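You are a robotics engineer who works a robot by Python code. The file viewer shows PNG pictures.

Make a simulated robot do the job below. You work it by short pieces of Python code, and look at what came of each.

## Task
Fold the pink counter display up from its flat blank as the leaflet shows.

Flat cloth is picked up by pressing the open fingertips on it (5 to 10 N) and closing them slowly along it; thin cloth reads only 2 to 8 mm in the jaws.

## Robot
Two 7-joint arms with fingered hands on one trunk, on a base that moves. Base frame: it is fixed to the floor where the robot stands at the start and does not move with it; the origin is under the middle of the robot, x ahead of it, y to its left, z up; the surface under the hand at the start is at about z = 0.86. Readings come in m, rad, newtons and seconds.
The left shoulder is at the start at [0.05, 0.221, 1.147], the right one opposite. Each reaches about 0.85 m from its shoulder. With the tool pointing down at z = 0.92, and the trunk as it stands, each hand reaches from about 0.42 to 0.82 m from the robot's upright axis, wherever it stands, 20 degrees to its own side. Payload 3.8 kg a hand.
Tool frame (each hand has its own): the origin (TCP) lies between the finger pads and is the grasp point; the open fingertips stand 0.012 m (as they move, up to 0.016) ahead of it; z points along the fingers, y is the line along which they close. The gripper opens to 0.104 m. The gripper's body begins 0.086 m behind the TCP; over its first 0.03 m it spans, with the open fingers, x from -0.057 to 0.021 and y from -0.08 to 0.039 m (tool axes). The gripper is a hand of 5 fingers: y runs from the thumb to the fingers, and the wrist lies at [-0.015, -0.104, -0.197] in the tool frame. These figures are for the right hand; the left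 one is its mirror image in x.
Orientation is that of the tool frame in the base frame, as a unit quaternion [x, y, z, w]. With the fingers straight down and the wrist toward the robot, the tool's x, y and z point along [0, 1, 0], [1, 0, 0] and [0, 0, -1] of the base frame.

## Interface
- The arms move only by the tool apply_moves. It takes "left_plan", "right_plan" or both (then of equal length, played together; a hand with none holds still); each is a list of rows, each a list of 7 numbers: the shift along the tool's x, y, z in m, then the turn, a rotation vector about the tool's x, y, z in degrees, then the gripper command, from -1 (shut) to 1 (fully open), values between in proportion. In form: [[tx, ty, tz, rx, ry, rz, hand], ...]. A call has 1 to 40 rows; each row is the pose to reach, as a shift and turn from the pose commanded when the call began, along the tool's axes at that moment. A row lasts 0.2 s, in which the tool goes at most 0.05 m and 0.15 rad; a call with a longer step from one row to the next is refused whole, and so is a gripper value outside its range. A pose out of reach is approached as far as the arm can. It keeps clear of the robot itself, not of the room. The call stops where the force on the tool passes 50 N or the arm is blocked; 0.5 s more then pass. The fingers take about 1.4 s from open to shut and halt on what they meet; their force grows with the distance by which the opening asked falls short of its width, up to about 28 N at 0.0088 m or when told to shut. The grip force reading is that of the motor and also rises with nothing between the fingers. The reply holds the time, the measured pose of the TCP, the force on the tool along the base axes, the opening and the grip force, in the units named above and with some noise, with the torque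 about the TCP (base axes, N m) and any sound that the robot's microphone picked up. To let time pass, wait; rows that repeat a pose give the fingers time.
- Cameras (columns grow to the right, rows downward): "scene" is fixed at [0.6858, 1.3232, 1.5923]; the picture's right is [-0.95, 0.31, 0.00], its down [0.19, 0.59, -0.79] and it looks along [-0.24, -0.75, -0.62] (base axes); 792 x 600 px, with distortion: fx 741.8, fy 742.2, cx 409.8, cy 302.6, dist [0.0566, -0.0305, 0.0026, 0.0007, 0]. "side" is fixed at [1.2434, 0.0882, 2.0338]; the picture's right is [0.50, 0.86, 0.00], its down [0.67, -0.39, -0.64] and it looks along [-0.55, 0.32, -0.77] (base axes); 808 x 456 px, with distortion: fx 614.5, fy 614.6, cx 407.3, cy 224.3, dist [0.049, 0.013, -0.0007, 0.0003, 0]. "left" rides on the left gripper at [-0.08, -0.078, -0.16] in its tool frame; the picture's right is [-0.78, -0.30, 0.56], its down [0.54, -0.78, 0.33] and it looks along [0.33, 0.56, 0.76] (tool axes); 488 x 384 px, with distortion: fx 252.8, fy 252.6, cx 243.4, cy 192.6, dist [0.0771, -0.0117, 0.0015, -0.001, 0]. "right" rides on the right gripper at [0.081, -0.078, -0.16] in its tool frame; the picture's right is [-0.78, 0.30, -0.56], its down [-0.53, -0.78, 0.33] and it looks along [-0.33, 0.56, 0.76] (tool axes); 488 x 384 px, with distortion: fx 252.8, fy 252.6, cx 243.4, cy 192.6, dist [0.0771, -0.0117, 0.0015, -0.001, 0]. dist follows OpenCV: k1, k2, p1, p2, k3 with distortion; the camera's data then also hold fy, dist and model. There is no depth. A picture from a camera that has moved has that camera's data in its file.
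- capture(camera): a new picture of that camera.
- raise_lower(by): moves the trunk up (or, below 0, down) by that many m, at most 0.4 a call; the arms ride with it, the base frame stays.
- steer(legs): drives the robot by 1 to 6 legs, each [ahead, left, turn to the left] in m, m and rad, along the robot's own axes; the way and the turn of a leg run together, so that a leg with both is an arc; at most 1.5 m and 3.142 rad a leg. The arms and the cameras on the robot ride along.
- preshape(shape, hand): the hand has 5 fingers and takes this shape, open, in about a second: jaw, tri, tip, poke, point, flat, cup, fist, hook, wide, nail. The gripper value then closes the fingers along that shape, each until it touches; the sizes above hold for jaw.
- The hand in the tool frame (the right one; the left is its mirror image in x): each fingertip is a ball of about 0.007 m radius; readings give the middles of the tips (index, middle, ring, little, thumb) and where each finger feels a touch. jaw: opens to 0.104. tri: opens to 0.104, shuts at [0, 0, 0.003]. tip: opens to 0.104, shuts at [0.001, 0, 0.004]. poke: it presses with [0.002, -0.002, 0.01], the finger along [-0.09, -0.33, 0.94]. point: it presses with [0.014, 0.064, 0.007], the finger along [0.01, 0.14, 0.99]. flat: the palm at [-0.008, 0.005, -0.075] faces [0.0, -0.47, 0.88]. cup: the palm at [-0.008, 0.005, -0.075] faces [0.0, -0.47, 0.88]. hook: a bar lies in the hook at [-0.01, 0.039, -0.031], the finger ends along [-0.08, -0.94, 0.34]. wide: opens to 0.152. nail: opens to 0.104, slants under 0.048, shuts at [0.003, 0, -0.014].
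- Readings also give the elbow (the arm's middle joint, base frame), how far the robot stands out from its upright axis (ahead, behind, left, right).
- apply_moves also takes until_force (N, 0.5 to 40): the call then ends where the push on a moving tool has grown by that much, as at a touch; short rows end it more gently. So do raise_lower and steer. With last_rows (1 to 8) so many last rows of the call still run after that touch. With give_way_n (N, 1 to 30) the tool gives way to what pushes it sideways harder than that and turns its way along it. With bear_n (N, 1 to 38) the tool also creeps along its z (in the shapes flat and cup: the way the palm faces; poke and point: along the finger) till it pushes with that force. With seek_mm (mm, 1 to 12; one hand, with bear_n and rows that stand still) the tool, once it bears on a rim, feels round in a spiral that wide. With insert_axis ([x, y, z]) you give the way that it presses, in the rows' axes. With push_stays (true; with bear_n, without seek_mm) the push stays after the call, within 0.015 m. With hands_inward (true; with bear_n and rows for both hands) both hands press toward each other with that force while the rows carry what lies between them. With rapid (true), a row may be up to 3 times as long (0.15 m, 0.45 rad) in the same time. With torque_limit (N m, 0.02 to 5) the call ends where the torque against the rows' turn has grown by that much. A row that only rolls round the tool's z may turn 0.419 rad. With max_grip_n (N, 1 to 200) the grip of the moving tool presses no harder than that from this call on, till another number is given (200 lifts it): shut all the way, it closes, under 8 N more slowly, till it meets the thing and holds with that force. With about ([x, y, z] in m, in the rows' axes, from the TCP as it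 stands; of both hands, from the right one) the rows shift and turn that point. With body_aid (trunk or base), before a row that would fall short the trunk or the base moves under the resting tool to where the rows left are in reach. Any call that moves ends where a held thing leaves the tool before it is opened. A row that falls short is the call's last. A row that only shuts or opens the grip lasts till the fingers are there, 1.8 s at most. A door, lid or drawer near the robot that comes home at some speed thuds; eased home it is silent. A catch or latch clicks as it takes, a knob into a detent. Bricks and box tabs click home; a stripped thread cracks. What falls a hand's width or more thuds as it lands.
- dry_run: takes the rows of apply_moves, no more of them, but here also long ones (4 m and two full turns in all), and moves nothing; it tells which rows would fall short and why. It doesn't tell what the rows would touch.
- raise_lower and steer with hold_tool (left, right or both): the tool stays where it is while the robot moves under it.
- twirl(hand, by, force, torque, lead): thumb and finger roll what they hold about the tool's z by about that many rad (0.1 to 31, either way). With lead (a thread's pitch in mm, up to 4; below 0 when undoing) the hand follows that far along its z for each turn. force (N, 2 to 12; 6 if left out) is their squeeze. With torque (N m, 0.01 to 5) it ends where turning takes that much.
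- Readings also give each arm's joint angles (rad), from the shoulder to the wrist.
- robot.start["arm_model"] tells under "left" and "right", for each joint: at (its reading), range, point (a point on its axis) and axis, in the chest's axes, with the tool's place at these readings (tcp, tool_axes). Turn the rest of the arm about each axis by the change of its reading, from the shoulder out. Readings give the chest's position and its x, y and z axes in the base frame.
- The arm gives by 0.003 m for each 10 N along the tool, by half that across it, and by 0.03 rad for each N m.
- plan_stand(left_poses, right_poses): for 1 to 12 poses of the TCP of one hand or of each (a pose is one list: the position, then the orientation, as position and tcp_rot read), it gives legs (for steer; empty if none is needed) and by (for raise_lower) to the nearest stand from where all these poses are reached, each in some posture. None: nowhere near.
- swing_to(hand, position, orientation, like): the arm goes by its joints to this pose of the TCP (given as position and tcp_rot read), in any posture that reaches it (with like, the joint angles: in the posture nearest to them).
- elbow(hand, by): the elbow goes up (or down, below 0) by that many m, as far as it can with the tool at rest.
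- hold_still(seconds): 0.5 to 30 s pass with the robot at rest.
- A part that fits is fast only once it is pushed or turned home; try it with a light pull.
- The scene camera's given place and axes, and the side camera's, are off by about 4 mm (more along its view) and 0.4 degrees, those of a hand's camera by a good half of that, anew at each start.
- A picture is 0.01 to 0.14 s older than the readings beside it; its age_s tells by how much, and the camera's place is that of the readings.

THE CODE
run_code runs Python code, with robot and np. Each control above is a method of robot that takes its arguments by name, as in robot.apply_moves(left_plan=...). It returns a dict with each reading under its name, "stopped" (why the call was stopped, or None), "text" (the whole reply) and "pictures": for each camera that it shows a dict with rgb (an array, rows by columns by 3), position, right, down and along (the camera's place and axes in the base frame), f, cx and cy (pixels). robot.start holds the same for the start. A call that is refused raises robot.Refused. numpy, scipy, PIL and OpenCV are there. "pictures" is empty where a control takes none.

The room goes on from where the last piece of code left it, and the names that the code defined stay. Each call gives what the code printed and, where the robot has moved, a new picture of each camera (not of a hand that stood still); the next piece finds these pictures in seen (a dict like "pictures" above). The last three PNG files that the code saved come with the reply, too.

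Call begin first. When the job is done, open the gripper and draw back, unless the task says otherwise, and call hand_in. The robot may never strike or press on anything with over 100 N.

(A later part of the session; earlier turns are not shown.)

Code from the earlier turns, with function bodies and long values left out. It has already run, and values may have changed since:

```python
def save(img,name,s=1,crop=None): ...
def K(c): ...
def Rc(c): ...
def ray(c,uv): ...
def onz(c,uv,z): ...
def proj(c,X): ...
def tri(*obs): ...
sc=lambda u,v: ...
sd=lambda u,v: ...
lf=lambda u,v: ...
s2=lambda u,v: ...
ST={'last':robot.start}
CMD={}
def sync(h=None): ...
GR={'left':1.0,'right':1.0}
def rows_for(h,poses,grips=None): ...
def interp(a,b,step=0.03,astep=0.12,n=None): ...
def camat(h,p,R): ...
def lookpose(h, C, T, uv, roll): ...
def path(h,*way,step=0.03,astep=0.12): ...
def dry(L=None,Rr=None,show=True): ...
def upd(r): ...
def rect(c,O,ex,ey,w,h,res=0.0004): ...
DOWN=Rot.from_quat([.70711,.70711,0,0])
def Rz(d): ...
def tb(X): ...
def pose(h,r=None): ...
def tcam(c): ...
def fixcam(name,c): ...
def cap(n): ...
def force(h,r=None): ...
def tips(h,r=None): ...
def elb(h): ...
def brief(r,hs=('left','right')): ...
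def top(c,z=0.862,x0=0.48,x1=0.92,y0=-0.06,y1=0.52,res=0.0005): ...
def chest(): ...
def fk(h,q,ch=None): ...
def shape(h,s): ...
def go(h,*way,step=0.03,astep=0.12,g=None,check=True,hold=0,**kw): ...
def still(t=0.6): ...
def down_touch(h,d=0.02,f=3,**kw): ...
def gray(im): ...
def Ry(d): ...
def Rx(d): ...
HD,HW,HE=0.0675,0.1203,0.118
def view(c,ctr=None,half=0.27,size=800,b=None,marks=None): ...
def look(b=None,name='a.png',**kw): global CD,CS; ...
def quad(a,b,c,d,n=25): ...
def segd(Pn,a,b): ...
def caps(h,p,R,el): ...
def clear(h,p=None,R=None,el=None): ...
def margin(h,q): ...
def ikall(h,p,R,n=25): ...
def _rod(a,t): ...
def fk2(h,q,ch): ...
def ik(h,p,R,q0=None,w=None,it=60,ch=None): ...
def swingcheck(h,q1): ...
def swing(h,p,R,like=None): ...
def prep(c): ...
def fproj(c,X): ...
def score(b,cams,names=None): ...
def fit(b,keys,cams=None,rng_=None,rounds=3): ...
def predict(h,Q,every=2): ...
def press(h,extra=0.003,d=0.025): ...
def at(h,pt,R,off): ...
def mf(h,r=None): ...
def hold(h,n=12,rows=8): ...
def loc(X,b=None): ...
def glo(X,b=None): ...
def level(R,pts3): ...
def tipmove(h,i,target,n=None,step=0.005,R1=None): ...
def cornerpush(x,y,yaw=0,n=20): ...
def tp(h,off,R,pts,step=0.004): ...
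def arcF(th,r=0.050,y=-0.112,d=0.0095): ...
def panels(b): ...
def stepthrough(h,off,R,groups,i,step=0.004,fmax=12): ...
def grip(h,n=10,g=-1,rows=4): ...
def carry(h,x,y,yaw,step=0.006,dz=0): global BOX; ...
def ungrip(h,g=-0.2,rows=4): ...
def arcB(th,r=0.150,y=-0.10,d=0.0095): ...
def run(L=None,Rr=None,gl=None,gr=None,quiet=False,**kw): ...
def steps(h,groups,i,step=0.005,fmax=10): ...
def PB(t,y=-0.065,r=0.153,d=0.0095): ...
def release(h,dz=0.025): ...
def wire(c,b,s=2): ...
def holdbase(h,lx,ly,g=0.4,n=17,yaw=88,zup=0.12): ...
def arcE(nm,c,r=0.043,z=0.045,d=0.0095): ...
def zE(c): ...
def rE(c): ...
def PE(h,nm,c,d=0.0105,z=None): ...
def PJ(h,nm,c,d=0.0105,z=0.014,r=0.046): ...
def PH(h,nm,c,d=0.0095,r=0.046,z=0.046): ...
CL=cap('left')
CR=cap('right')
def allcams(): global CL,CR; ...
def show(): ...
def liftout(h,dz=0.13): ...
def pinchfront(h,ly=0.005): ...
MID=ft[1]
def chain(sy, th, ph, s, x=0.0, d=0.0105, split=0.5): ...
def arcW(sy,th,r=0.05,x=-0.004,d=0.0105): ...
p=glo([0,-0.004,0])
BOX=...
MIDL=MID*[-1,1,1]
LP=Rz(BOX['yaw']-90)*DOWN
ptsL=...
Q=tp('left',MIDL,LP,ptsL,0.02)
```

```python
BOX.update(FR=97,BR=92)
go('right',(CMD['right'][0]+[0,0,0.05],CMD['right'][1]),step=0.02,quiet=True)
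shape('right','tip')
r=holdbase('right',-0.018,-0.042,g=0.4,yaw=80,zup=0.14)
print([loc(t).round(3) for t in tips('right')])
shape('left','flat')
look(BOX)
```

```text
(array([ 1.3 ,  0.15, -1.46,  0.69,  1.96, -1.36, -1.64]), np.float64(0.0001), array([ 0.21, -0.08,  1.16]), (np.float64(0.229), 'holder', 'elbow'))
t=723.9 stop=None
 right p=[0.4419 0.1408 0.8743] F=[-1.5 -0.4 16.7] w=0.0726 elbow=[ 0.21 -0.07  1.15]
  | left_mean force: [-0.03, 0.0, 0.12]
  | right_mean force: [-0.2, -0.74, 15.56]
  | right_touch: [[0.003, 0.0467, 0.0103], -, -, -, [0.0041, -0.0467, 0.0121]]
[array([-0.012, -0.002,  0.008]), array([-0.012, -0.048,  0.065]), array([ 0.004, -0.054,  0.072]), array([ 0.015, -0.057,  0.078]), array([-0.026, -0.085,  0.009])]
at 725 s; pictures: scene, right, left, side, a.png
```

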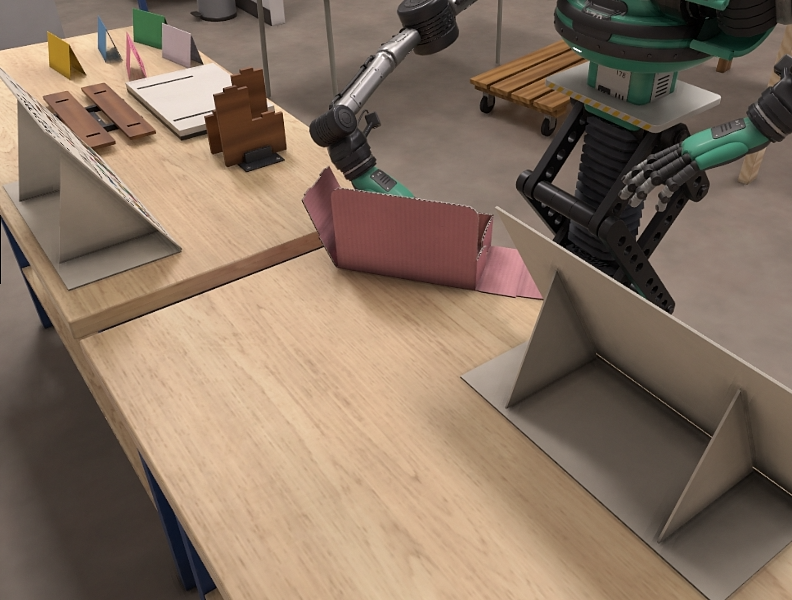

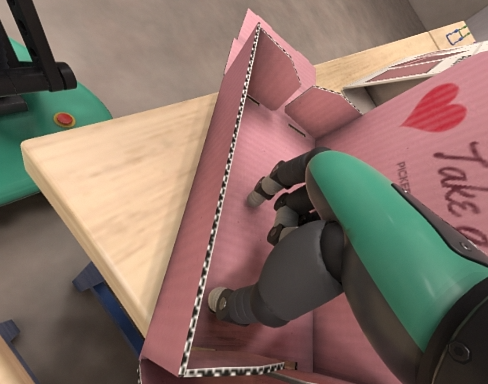

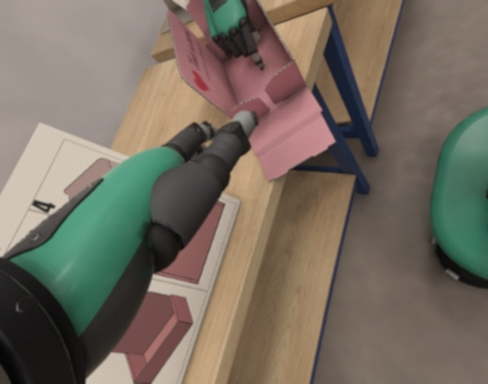

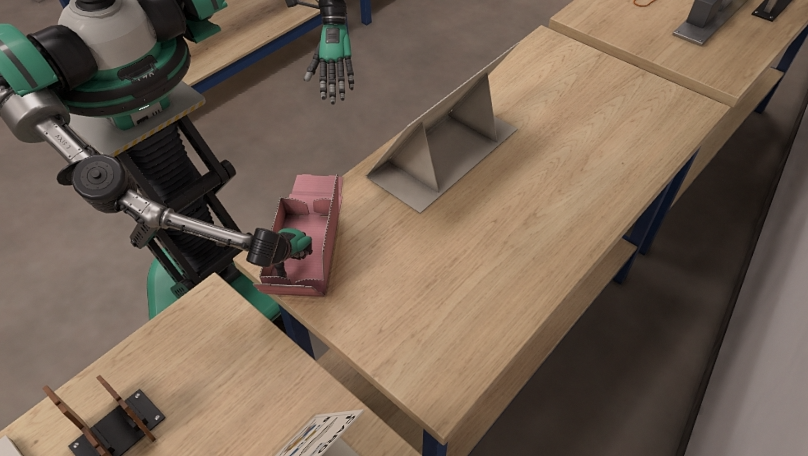

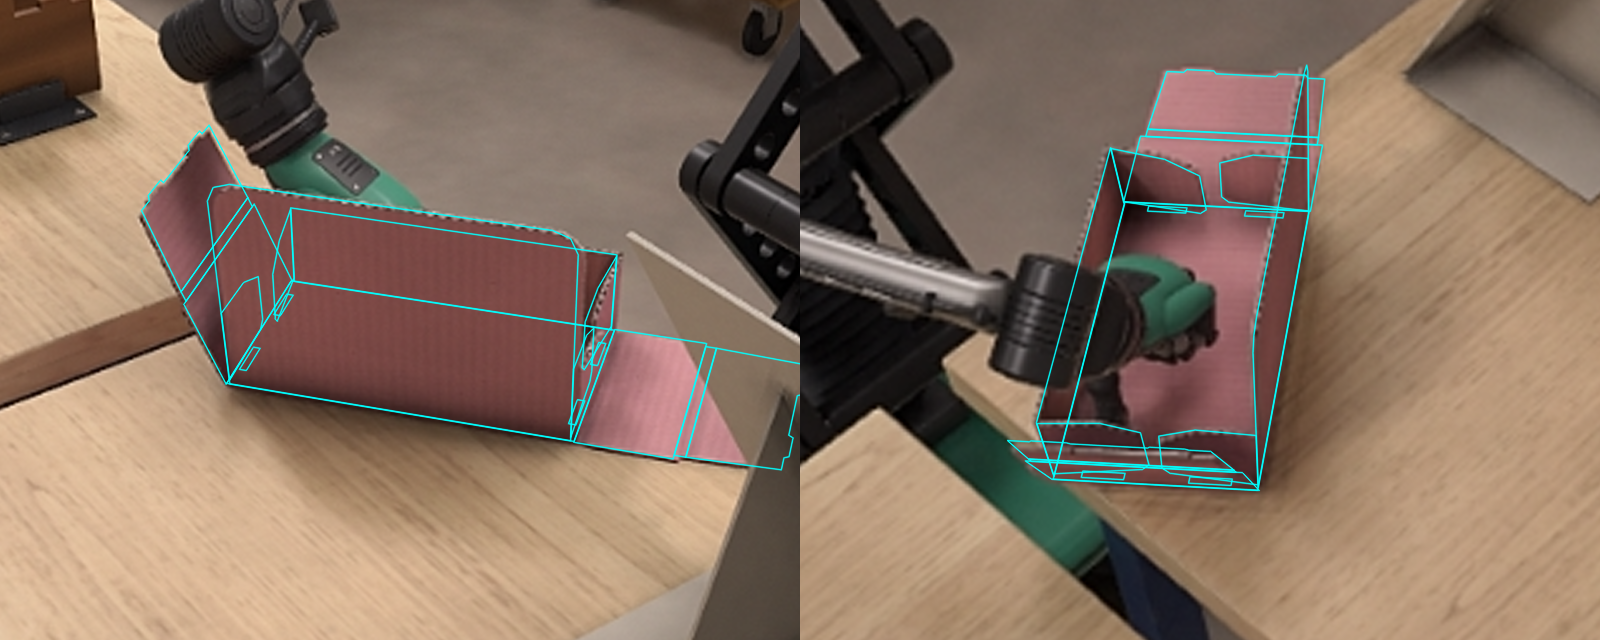

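```python
r=go('left',at('left',ptsL[0],LP,MIDL),quiet=True)
if r['stopped']: sync('left');go('left',at('left',ptsL[0],LP,MIDL),quiet=True)
go('left',at('left',ptsL[1],LP,MIDL),step=0.01,hold=2,quiet=True)
print([loc(t).round(3) for t in tips('left')],mf('left'),mf('right'))
ok=stepthrough('left',MIDL,LP,[[ptsL[2]],[ptsL[3]]]+[[chain(1,t,min(0.8*t,22),s,-0.008) for t,s in g] for g in ([(20,0.035),(30,0.03)],[(40,0.03),(50,0.03)],[(60,0.03)])],1,fmax=5)
allcams();BOX=fit({**BOX,'L':58,'Ls':10,'Li':10},['L','Ls','Li'],cams=[CS,CD,CL,CR]);show()
```

```text
[array([-0.034,  0.287, -0.01 ]), array([-0.012,  0.276, -0.015]), array([ 0.01 ,  0.285, -0.01 ]), array([0.032, 0.308, 0.002]), array([-0.064,  0.326,  0.013])] [-0.1  0.6  0.1] [-0.4 -0.8 16.6]
[-0.0122  0.2405 -0.0108] [-2.4  2.8  0.2] [-0.2 -0.6 16.2] [None, [0.011, 0.098, -0.044], None, None, None] None []
[-0.0057  0.2329  0.0147] [-0.6  0.2 -0.5] [-0.7 -0.5 16.4] [None, [0.011, 0.094, -0.04], None, None, None] None []
[-0.0057  0.2133  0.0493] [-0.6  0.6 -0.6] [-0.6 -0.6 16.4] [[-0.008, 0.099, -0.031], None, None, None, None] None []
[-0.0075  0.1874  0.0787] [-0.8  0.5 -0.2] [-0.5 -0.6 16.4] [None, [0.012, 0.112, -0.017], None, None, None] None []
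[-0.0065  0.1683  0.0933] [-0.8  0.8 -0.1] [-0.8 -0.6 16.2] [None, [0.012, 0.115, -0.021], None, None, None] None []
{'L': 58.0, 'Ls': 15.5, 'Li': 6.6}
at 744 s; pictures: scene, left, side, a.png, b.png
```

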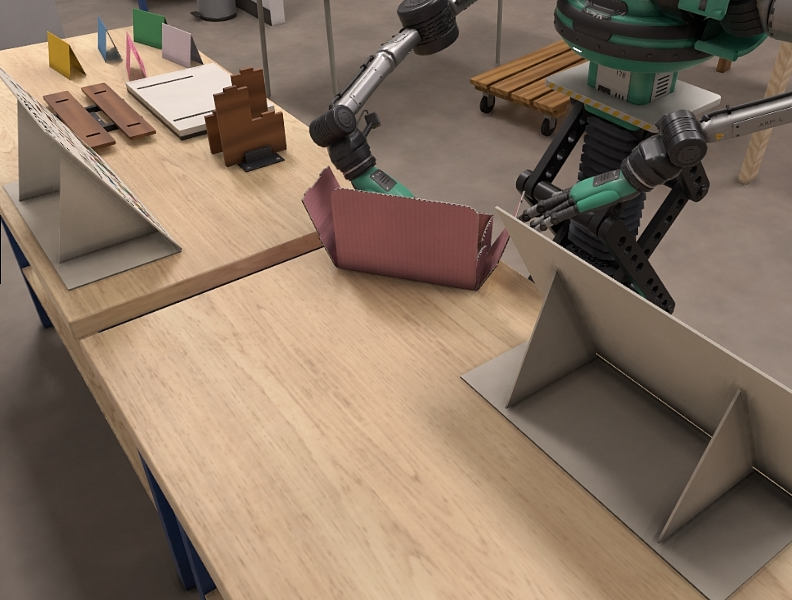

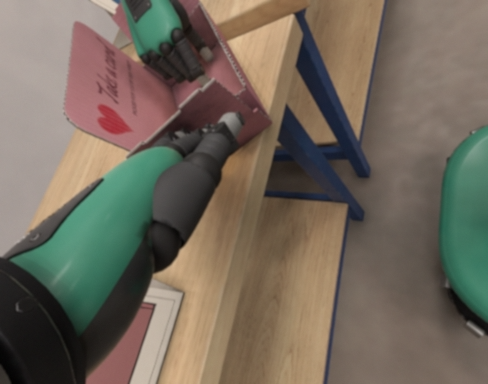

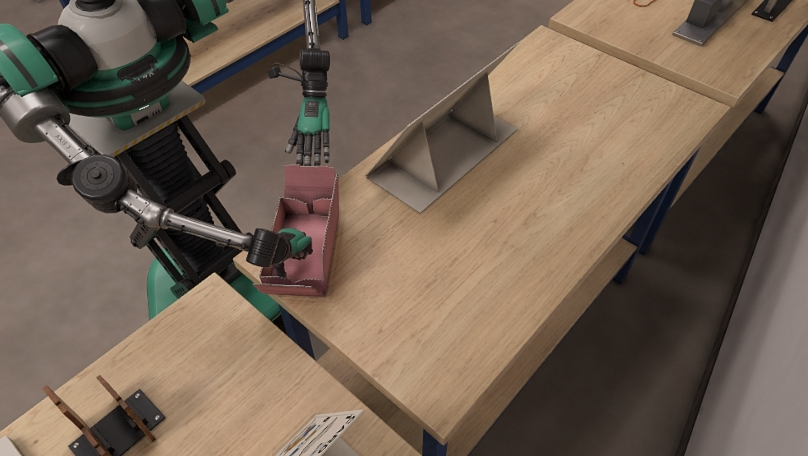

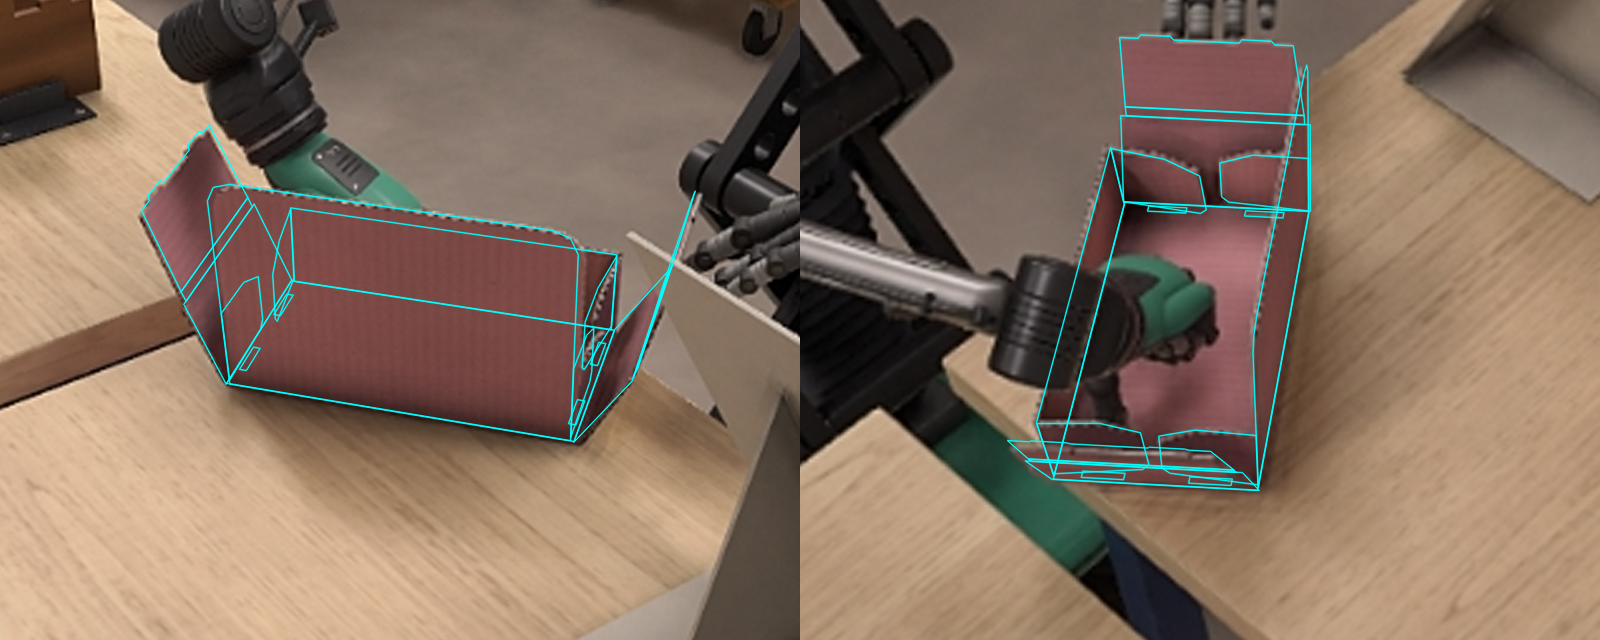

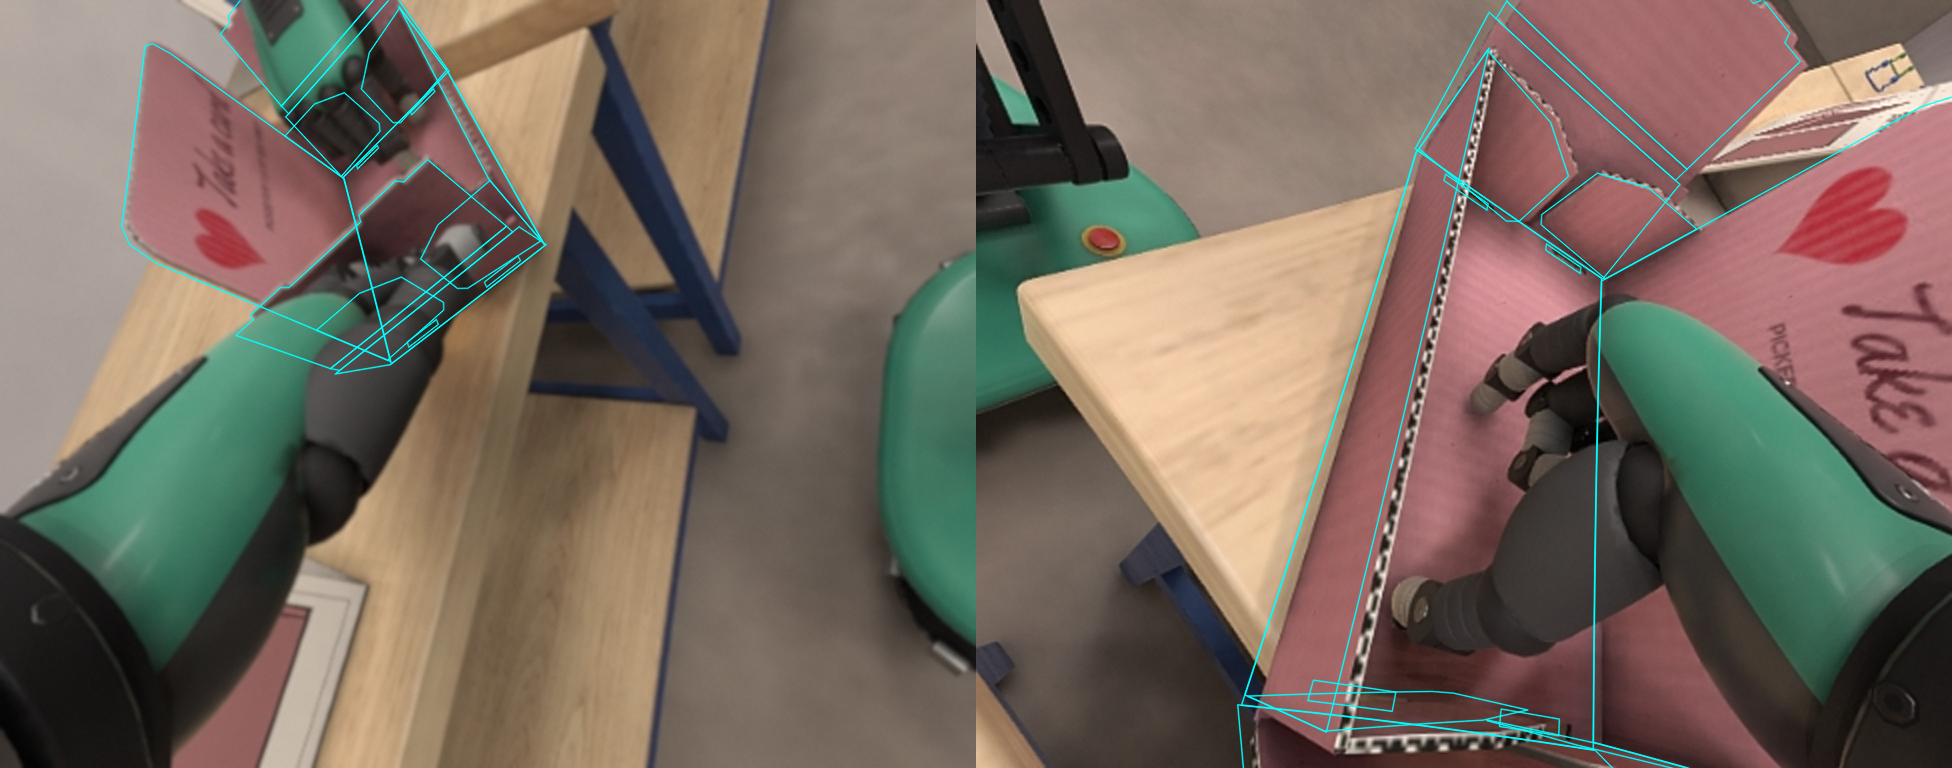

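```python
ok=stepthrough('left',MIDL,LP,[[chain(1,t,ph,s,-0.008) for t,ph,s in g] for g in ([(70,22,0.027),(80,21,0.025)],[(88,21,0.022)],[(93,22,0.022)],[(96,22,0.022)])],1,fmax=4)
allcams();BOX=fit({**BOX,'L':90,'Ls':12,'Li':10},['L','Ls','Li'],cams=[CS,CD,CL,CR],rng_={'L':6});show()
run(L=tp('left',MIDL,LP,[chain(1,t,ph,s,-0.008) for t,ph,s in ((85,15,0.025),(72,5,0.03),(60,0,0.03))]+[glo([-0.008,0.25,0.10])],0.012),quiet=True)
shape('left','jaw')
print(ST['last']['left_fingertips'])
for g in (0.4,0.0,-0.4,-0.7):
    r=run(L=[CMD['left']]*3,gl=g,quiet=True);print(g,r['left_grip_width'],r['left_fingertips'])
print(mf('right'))
```

```text
[-0.0103  0.1395  0.0967] [-0.1  1.2 -0. ] [-0.9 -0.7 16.2] [None, [0.012, 0.113, -0.018], None, None, None] None []
[-0.0068  0.1236  0.0971] [-1.   0.5  0.2] [-0.6 -0.7 16.3] [None, [0.01, 0.115, -0.019], None, None, None] None []
[-0.0064  0.118   0.0972] [-1.5  1.9  0.5] [-0.6 -1.2 16.3] [None, [0.01, 0.113, -0.017], None, None, None] None []
[-0.0052  0.1135  0.0952] [-1.5  1.7  1.1] [-0.4 -0.6 16.2] [None, [0.011, 0.111, -0.017], None, None, None] None []
{'L': 95.7, 'Ls': 13.7, 'Li': 10.0}
[[-0.0055, 0.0601, 0.0019], [0.011, 0.0615, 0.0027], [0.0275, 0.0645, -0.0006], [0.0455, 0.0606, -0.022], [-0.0108, -0.0516, 0.0036]]
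0.4 0.0757 [[-0.006, 0.0434, 0.0055], [0.0112, 0.0429, 0.0036], [0.0285, 0.0438, 0.0001], [0.0423, 0.0446, -0.0126], [-0.0003, -0.0452, 0.0033]]
0.0 0.0515 [[-0.0053, 0.0332, 0.0038], [0.011, 0.0322, 0.0044], [0.0269, 0.0338, 0.0005], [0.0418, 0.0357, -0.0116], [0.0002, -0.0339, 0.0038]]
-0.4 0.0287 [[-0.0069, 0.0214, 0.0039], [0.011, 0.0229, 0.0044], [0.0264, 0.0226, -0.0003], [0.0423, 0.0251, -0.0124], [-0.0007, -0.0237, 0.0025]]
-0.7 0.0163 [[-0.0054, 0.0139, 0.0038], [0.0112, 0.015, 0.0025], [0.0265, 0.016, 0.0001], [0.043, 0.0181, -0.012], [0.0001, -0.0123, 0.0023]]
[-0.6 -0.4 16.3]
at 762 s; pictures: scene, left, side, a.png, b.png
```

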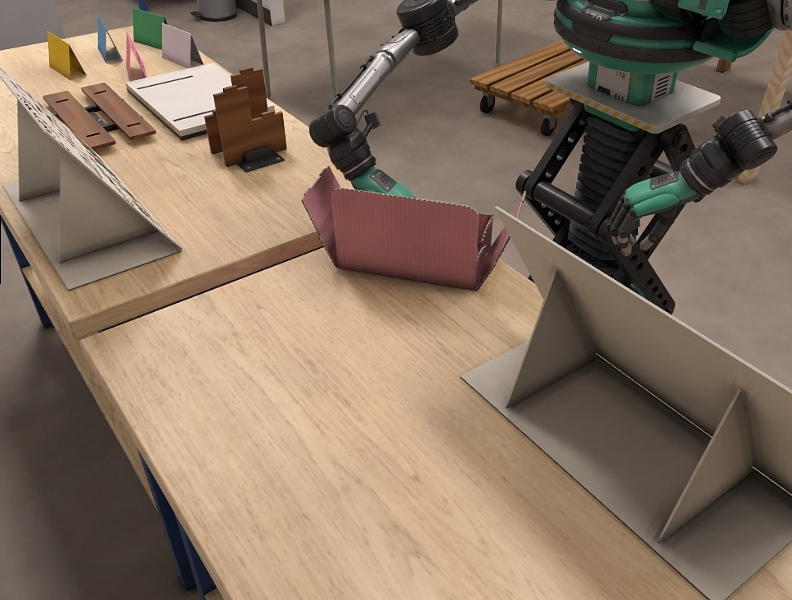

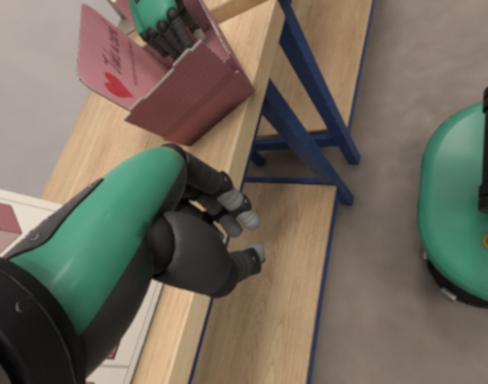

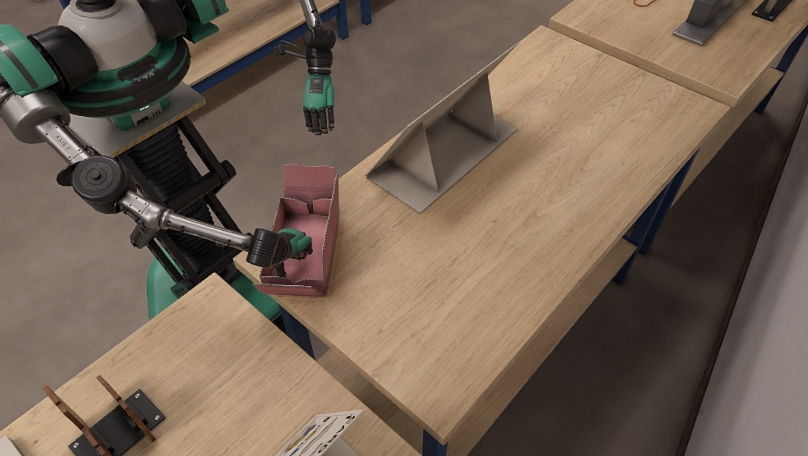

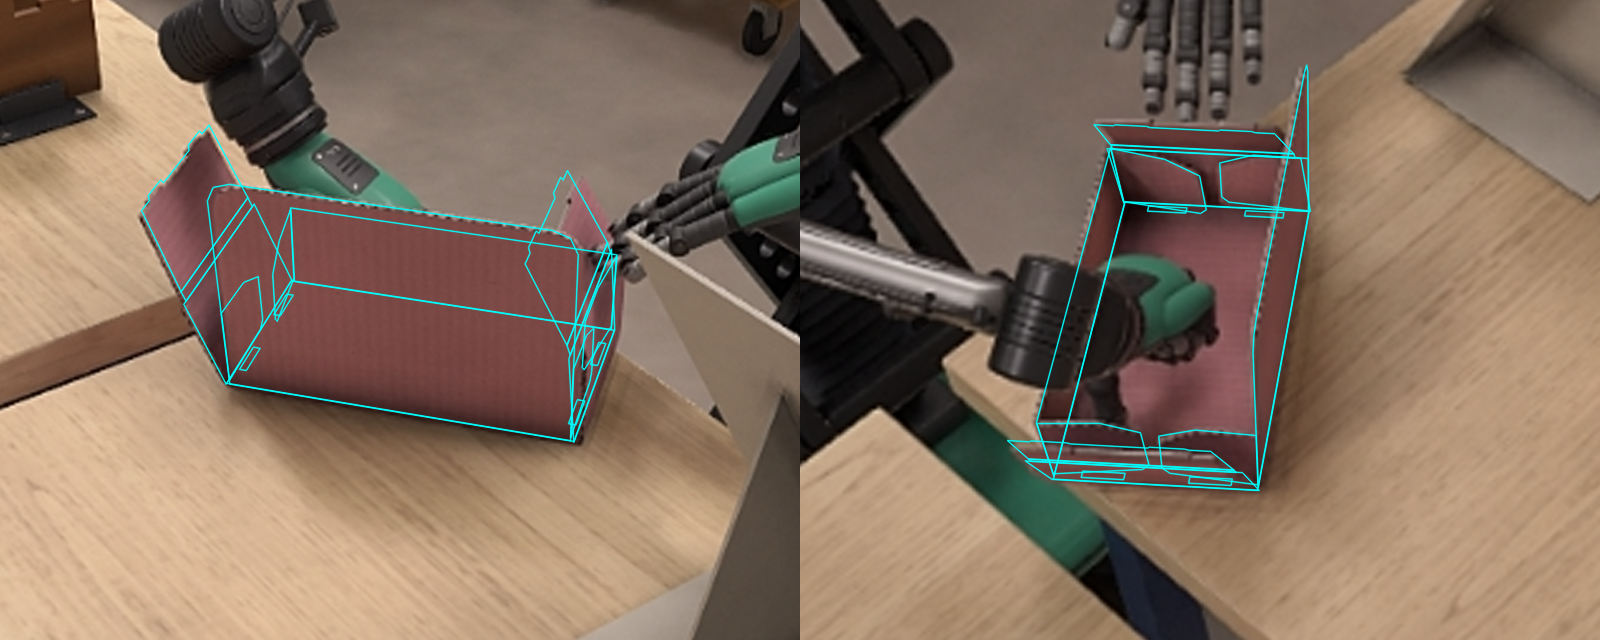

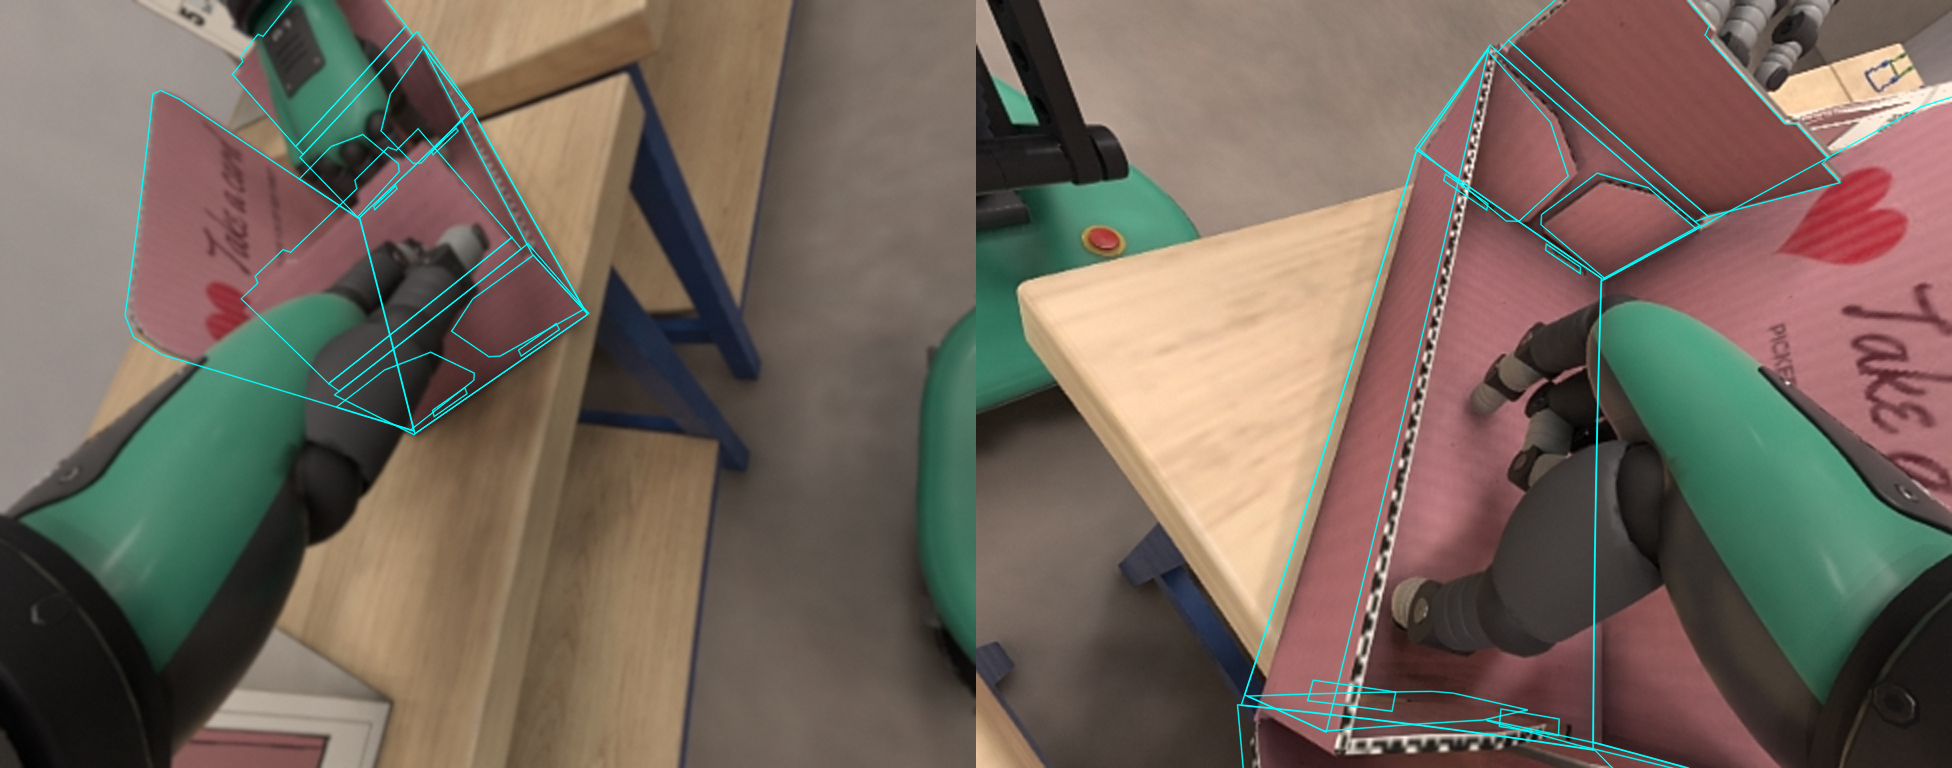

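```python
def rollpose(h,f,t,d,x=-0.012):
    # f=(u,z) of finger ball; t = tilt back (deg); d = ball spacing
    sy=1 if h=='left' else -1
    R=Rz(BOX['yaw']-90*sy)*Ry(-t)*DOWN
    p=glo([x,sy*(HW-f[0]),f[1]])-R.apply([0,d/2,0.004])
    return (p,R),float(np.clip((d-0.014)/0.052-1,-1,1))
KF=[((-0.085,0.100),45,0.070),((-0.056,0.104),45,0.070),((-0.035,0.113),45,0.070),((-0.013,0.1175),45,0.070),((0.016,0.1165),45,0.070),((0.030,0.110),45,0.070),((0.0395,0.102),45,0.070),
    ((0.048,0.091),34,0.070),((0.053,0.0785),26,0.070),((0.0555,0.0655),20,0.070),((0.052,0.0525),15,0.064),((0.0467,0.041),10,0.0575),((0.0375,0.032),5,0.048),((0.0266,0.025),0,0.037),((0.018,0.023),0,0.028)]
Q=path('left',*[rollpose('left',*k)[0] for k in KF])
print(predict('left',Q),dry(L=Q))
for k in KF:
    (p,R),g=rollpose('left',*k);th=loc(p+R.apply([0,-k[2]/2,0.004]));print(k,round(g,2),round(HW-th[1],4),round(th[2],4))
```

```text
DRY: left hand would fall short: row 6, 7, 8, 9, 10, 11, 12, 13, 14, 15, 16, 17, 18, 19, 20, 21 (row 6: joint 3, 5 at its end (1 is at the shoulder); short by 0.014 m and 0.087 rad; another posture of the arm reaches the last pose; with body_aid the robot looks for a place from which the rows are in reach)
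left fingertips at the last pose, as now bent (base frame): [[0.255, 0.356, 0.884], [0.265, 0.37, 0.885], [0.275, 0.383, 0.888], [0.286, 0.395, 0.9], [0.235, 0.377, 0.886]]
(array([ 1.94,  0.75, -2.57,  1.86,  2.86, -0.04, -1.2 ]), np.float64(0.0541), array([0.15, 0.56, 1.3 ]), (np.float64(0.127), 'leaflet', 'wrist')) False
((-0.085, 0.1), 45, 0.07) 0.08 -0.1345 0.0505
((-0.056, 0.104), 45, 0.07) 0.08 -0.1055 0.0545
((-0.035, 0.113), 45, 0.07) 0.08 -0.0845 0.0635
((-0.013, 0.1175), 45, 0.07) 0.08 -0.0625 0.068
((0.016, 0.1165), 45, 0.07) 0.08 -0.0335 0.067
((0.03, 0.11), 45, 0.07) 0.08 -0.0195 0.0605
((0.0395, 0.102), 45, 0.07) 0.08 -0.01 0.0525
((0.048, 0.091), 34, 0.07) 0.08 -0.01 0.0519
((0.053, 0.0785), 26, 0.07) 0.08 -0.0099 0.0478
((0.0555, 0.0655), 20, 0.07) 0.08 -0.0103 0.0416
((0.052, 0.0525), 15, 0.064) -0.04 -0.0098 0.0359
((0.0467, 0.041), 10, 0.0575) -0.16 -0.0099 0.031
((0.0375, 0.032), 5, 0.048) -0.35 -0.0103 0.0278
((0.0266, 0.025), 0, 0.037) -0.56 -0.0104 0.025
((0.018, 0.023), 0, 0.028) -0.73 -0.01 0.023
at 762 s; pictures: scene, side
```

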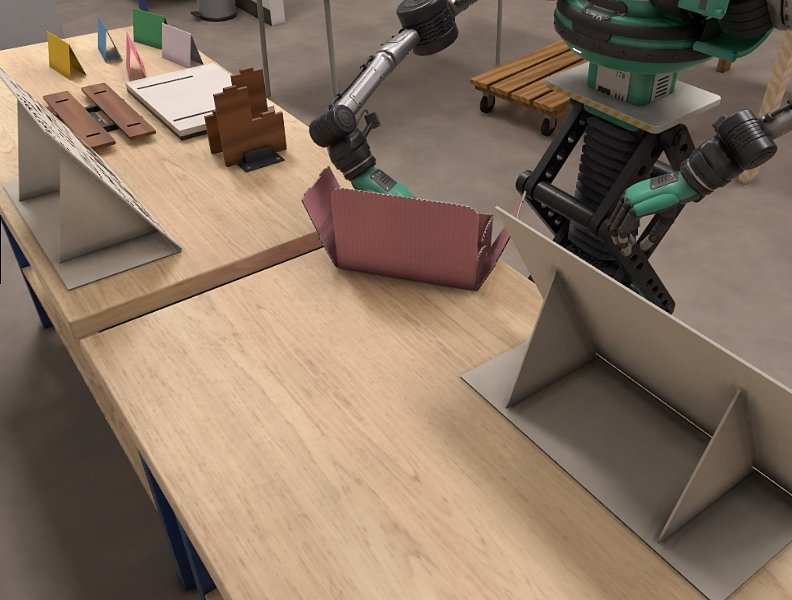

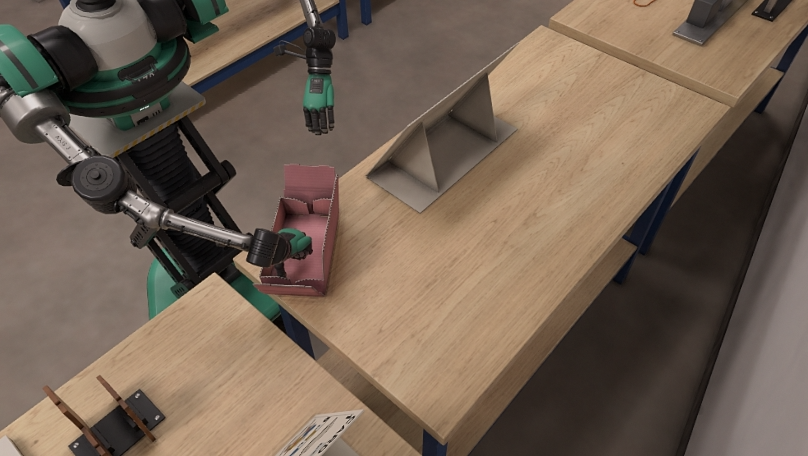

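```python
print([ (j['range']) for j in robot.start['arm_model']['left']['joints']] if 'joints' in robot.start['arm_model']['left'] else robot.start['arm_model']['left'].keys())
print(ST['last']['left_joint angles'],elb('left'))
for tm in (35,30,26,20):
    K2=[(f,min(t,tm),d) for f,t,d in KF]
    Q=path('left',*[rollpose('left',*k)[0] for k in K2])
    print(tm,predict('left',Q),dry(L=Q))
    print(predict('left',path('left',rollpose('left',*K2[0])[0])))
```

```text
dict_keys(['at', 'range', 'point', 'axis', 'slides', 'tcp', 'tool_axes'])
[0.918, 1.922, -1.379, 2.335, 1.927, -0.531, -0.824] [-0.1225  0.6595  1.3   ]
DRY: left hand would fall short: row 6, 7, 8, 9, 10, 11, 12, 13, 14, 15, 16, 17, 19, 20, 21 (row 6: joint 3, 5 at its end (1 is at the shoulder); short by 0.011 m and 0.052 rad; another posture of the arm reaches the last pose; with body_aid the robot looks for a place from which the rows are in reach)
left fingertips at the last pose, as now bent (base frame): [[0.255, 0.356, 0.884], [0.265, 0.37, 0.885], [0.275, 0.383, 0.888], [0.286, 0.395, 0.9], [0.235, 0.377, 0.886]]
35 (array([ 1.94,  0.75, -2.57,  1.86,  2.86, -0.04, -1.2 ]), np.float64(0.0297), array([0.15, 0.56, 1.3 ]), (np.float64(0.132), 'leaflet', 'palm')) False
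(array([ 2.02,  1.77, -2.57,  2.19,  2.86, -0.34, -1.88]), np.float64(0.0109), array([-0.1 ,  0.66,  1.21]), (np.float64(0.134), 'leaflet', 'palm'))
DRY: left hand would fall short: row 6, 7, 8, 9, 10, 11, 12, 17, 18, 19 (row 6: joint 3, 5 at its end (1 is at the shoulder); short by 0.015 m and 0.0 rad; another posture of the arm reaches the last pose; with body_aid the robot looks for a place from which the rows are in reach)
left fingertips at the last pose, as now bent (base frame): [[0.255, 0.356, 0.884], [0.265, 0.37, 0.885], [0.275, 0.383, 0.888], [0.286, 0.395, 0.9], [0.235, 0.377, 0.886]]
30 (array([ 1.94,  0.75, -2.57,  1.86,  2.86, -0.04, -1.2 ]), np.float64(0.0297), array([0.15, 0.56, 1.3 ]), (np.float64(0.135), 'leaflet', 'palm')) False
(array([ 1.86,  1.7 , -2.41,  2.19,  2.86, -0.3 , -1.83]), np.float64(0.0001), array([-0.08,  0.67,  1.22]), (np.float64(0.135), 'leaflet', 'palm'))
26 (array([ 1.31,  1.01, -1.7 ,  1.94,  1.2 , -0.63,  0.1 ]), np.float64(0.0001), array([0.1 , 0.61, 1.19]), (np.float64(0.135), 'leaflet', 'palm')) True
(array([ 1.24,  1.67, -1.78,  2.22,  2.76, -0.25, -1.67]), np.float64(0.0001), array([-0.07,  0.67,  1.24]), (np.float64(0.136), 'leaflet', 'palm'))
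20 (array([ 1.07,  1.01, -1.42,  1.94,  1.16, -0.74,  0.04]), np.float64(0.0001), array([0.09, 0.61, 1.16]), (np.float64(0.137), 'leaflet', 'palm')) True
(array([ 1.01,  1.66, -1.48,  2.25,  2.21, -0.27, -1.07]), np.float64(0.0), array([-0.06,  0.67,  1.25]), (np.float64(0.137), 'leaflet', 'palm'))
at 762 s; pictures: scene, side
```

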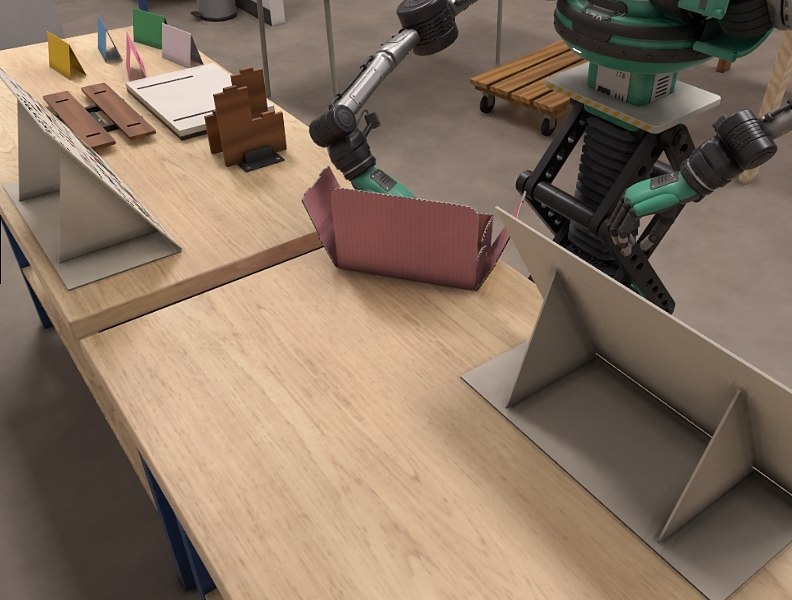

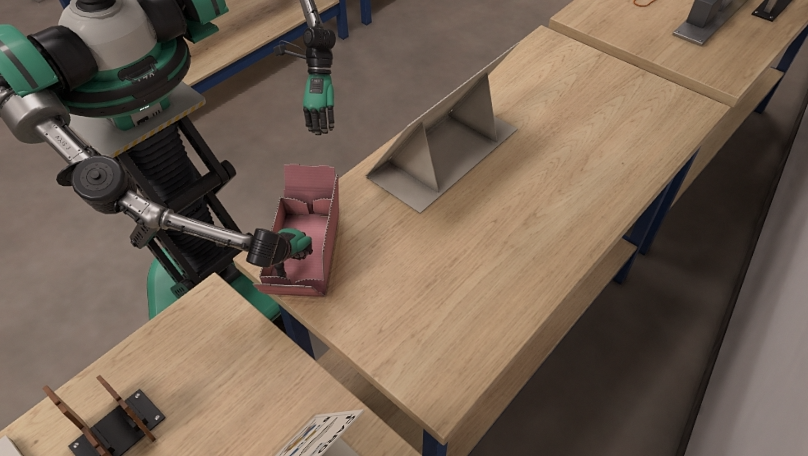

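```python
r=robot.elbow(hand='left',by=-0.17);ST['last']={**ST['last'],**r};print(r['left_joint angles'],elb('left'),r.get('right_still pressing with'),r['right_wrist_force'])
for tm in (40,35,30,26):
    K2=[(f,min(t,tm),d) for f,t,d in KF]
    Q=path('left',*[rollpose('left',*k)[0] for k in K2])
    print(tm,predict('left',Q),dry(L=Q,show=False))
    print([predict('left',path('left',*[rollpose('left',*k)[0] for k in K2[:n]]))[0] for n in (1,5,8)])
```

```text
[2.316, 2.213, -2.459, 2.334, 1.494, -1.127, -0.714] [-0.1742  0.6186  1.1302] 17 [0.2, -0.7, 16.2]
40 (array([ 1.94,  0.75, -2.57,  1.86,  2.86, -0.04, -1.2 ]), np.float64(0.0361), array([0.15, 0.56, 1.3 ]), (np.float64(0.13), 'leaflet', 'palm')) False
[array([ 2.02,  1.81, -2.57,  2.19,  2.86, -0.37, -1.9 ]), array([ 0.21,  1.24, -0.68,  2.07,  2.73, -0.2 , -1.76]), array([ 0.77,  1.21, -1.28,  2.01,  2.52, -0.08, -1.46])]
35 (array([ 1.94,  0.75, -2.57,  1.86,  2.86, -0.04, -1.2 ]), np.float64(0.0291), array([0.15, 0.56, 1.3 ]), (np.float64(0.132), 'leaflet', 'palm')) False
[array([ 2.01,  1.76, -2.57,  2.18,  2.86, -0.34, -1.88]), array([ 0.57,  1.33, -1.04,  2.1 ,  2.63, -0.13, -1.56]), array([ 0.77,  1.21, -1.27,  2.01,  2.48, -0.08, -1.43])]
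30 (array([ 1.94,  0.75, -2.57,  1.86,  2.86, -0.04, -1.2 ]), np.float64(0.0291), array([0.15, 0.56, 1.3 ]), (np.float64(0.135), 'leaflet', 'palm')) False
[array([ 2.02,  1.73, -2.57,  2.18,  2.76, -0.31, -1.75]), array([ 1.19,  1.36, -1.66,  2.13,  2.35, -0.08, -1.16]), array([ 1.19,  1.22, -1.7 ,  2.03,  2.32, -0.02, -1.14])]
26 (array([ 1.94,  0.75, -2.57,  1.86,  2.86, -0.04, -1.2 ]), np.float64(0.0291), array([0.15, 0.56, 1.3 ]), (np.float64(0.135), 'leaflet', 'palm')) True
[array([ 2.08,  1.74, -2.57,  2.21,  2.36, -0.32, -1.33]), array([ 1.84,  1.29, -2.31,  2.15,  2.85, -0.02, -1.54]), array([ 1.57,  1.17, -2.07,  2.05,  2.85,  0.03, -1.56])]
at 765 s; pictures: scene, side
```

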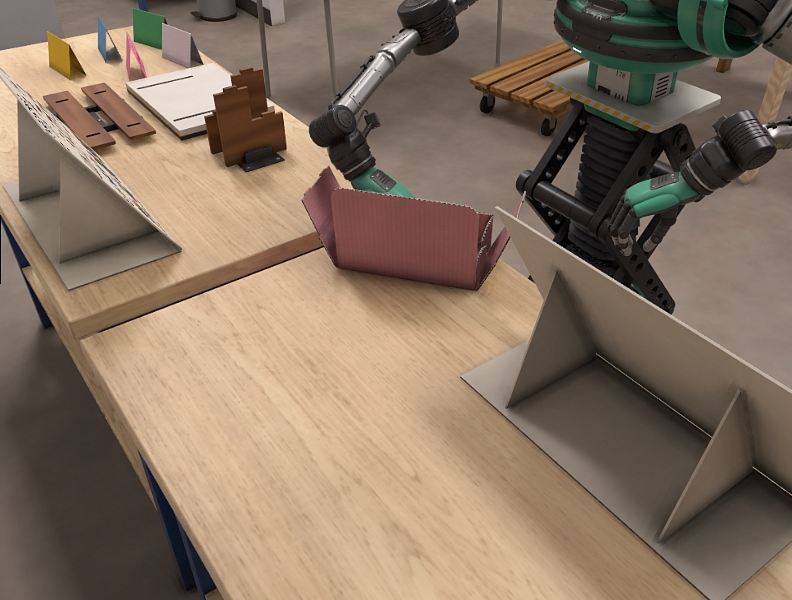

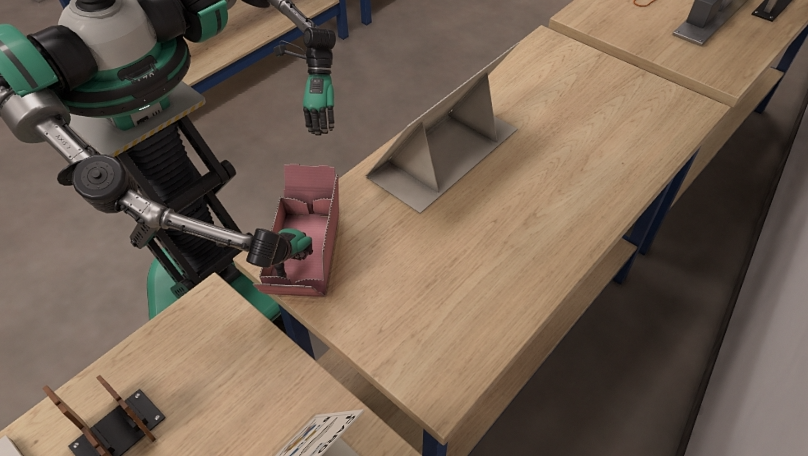

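```python
r=robot.elbow(hand='left',by=0.12);ST['last']={**ST['last'],**r};print(r['left_joint angles'],elb('left'))
KF=[((-0.090,0.102),18,0.067),((-0.058,0.106),18,0.067),((-0.035,0.115),18,0.067),((-0.013,0.119),18,0.067),((0.016,0.1175),18,0.067),((0.030,0.111),20,0.067),((0.0395,0.102),20,0.067),
    ((0.048,0.091),20,0.067),((0.053,0.0785),20,0.067),((0.054,0.0655),17,0.067),((0.052,0.0525),14,0.063),((0.0467,0.041),10,0.0575),((0.0375,0.032),5,0.048),((0.0266,0.025),0,0.037),((0.018,0.023),0,0.028)]
def uz(h,i):
    l=loc(tips(h)[i]);return (round(float(HW-abs(l[1])),4),round(float(l[2]),4))
def roll(h,groups,step=0.004,fmax=8,x=-0.012,**kw):
    o='right' if h=='left' else 'left'
    for g in groups:
        Q=[];G=[];a=CMD[h];g0=GR[h]
        for k in g:
            b,g1=rollpose(h,*k,x=x);q=interp(a,b,step,0.05);Q+=q;G+=[g1]*len(q) if abs(g1-g0)<0.12 else list(np.linspace(g0,g1,len(q)+1)[1:]);a=b;g0=g1
        if not dry(**{'L' if h=='left' else 'Rr':Q}): return False
        Q+=[Q[-1]]*4;G+=[G[-1]]*4
        r=run(**{('L' if h=='left' else 'Rr'):Q,('gl' if h=='left' else 'gr'):G},quiet=True,**kw)
        print('mid',uz(h,1),'thumb',uz(h,4),'F',Rz(-BOX['yaw']).apply(mf(h)).round(1),'hold',mf(o),'w',r[h+'_grip_width'],r[h+'_gripper_force'],[None if t is None else np.round(t,3).tolist() for t in (r.get(h+'_touch') or [])])
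        if r['stopped'] or np.linalg.norm(mf(h))>fmax: print('HALT');return False
    return True
Q=path('left',*[rollpose('left',*k)[0] for k in KF]);print(dry(L=Q))
P0,g0=rollpose('left',*KF[0])
go('left',P0,g=g0,hold=3,step=0.02,quiet=True)
ok=roll('left',[KF[1:3],KF[3:5],KF[5:7]],step=0.005)
allcams();BOX=fit({**BOX,'L':92,'Ls':35,'Li':25},['Ls','Li'],cams=[CS,CD,CL,CR]);show()
```

```text
[1.543, 1.932, -1.915, 2.328, 1.74, -0.712, -0.74] [-0.1459  0.6548  1.2464]
True
mid (-0.0337, 0.1145) thumb (-0.0984, 0.0941) F [0.4 0.1 0. ] hold [-0.3 -1.1 17.3] w 0.0519 0.0 [None, [0.011, 0.054, -0.004], None, None, None]
mid (0.0153, 0.1168) thumb (-0.0476, 0.0966) F [-0.1  1.3  0.1] hold [ 0.1 -1.1 17.2] w 0.0526 0.0 [None, [0.011, 0.047, 0.001], None, None, None]
mid (0.0387, 0.1016) thumb (-0.0241, 0.0786) F [-0.1  1.6  1.4] hold [-0.3 -1.2 17.1] w 0.0525 0.1 [[-0.01, 0.036, 0.012], None, None, None, None]
{'Ls': 33.6, 'Li': 23.6}
at 777 s; pictures: scene, left, side, a.png, b.png
```

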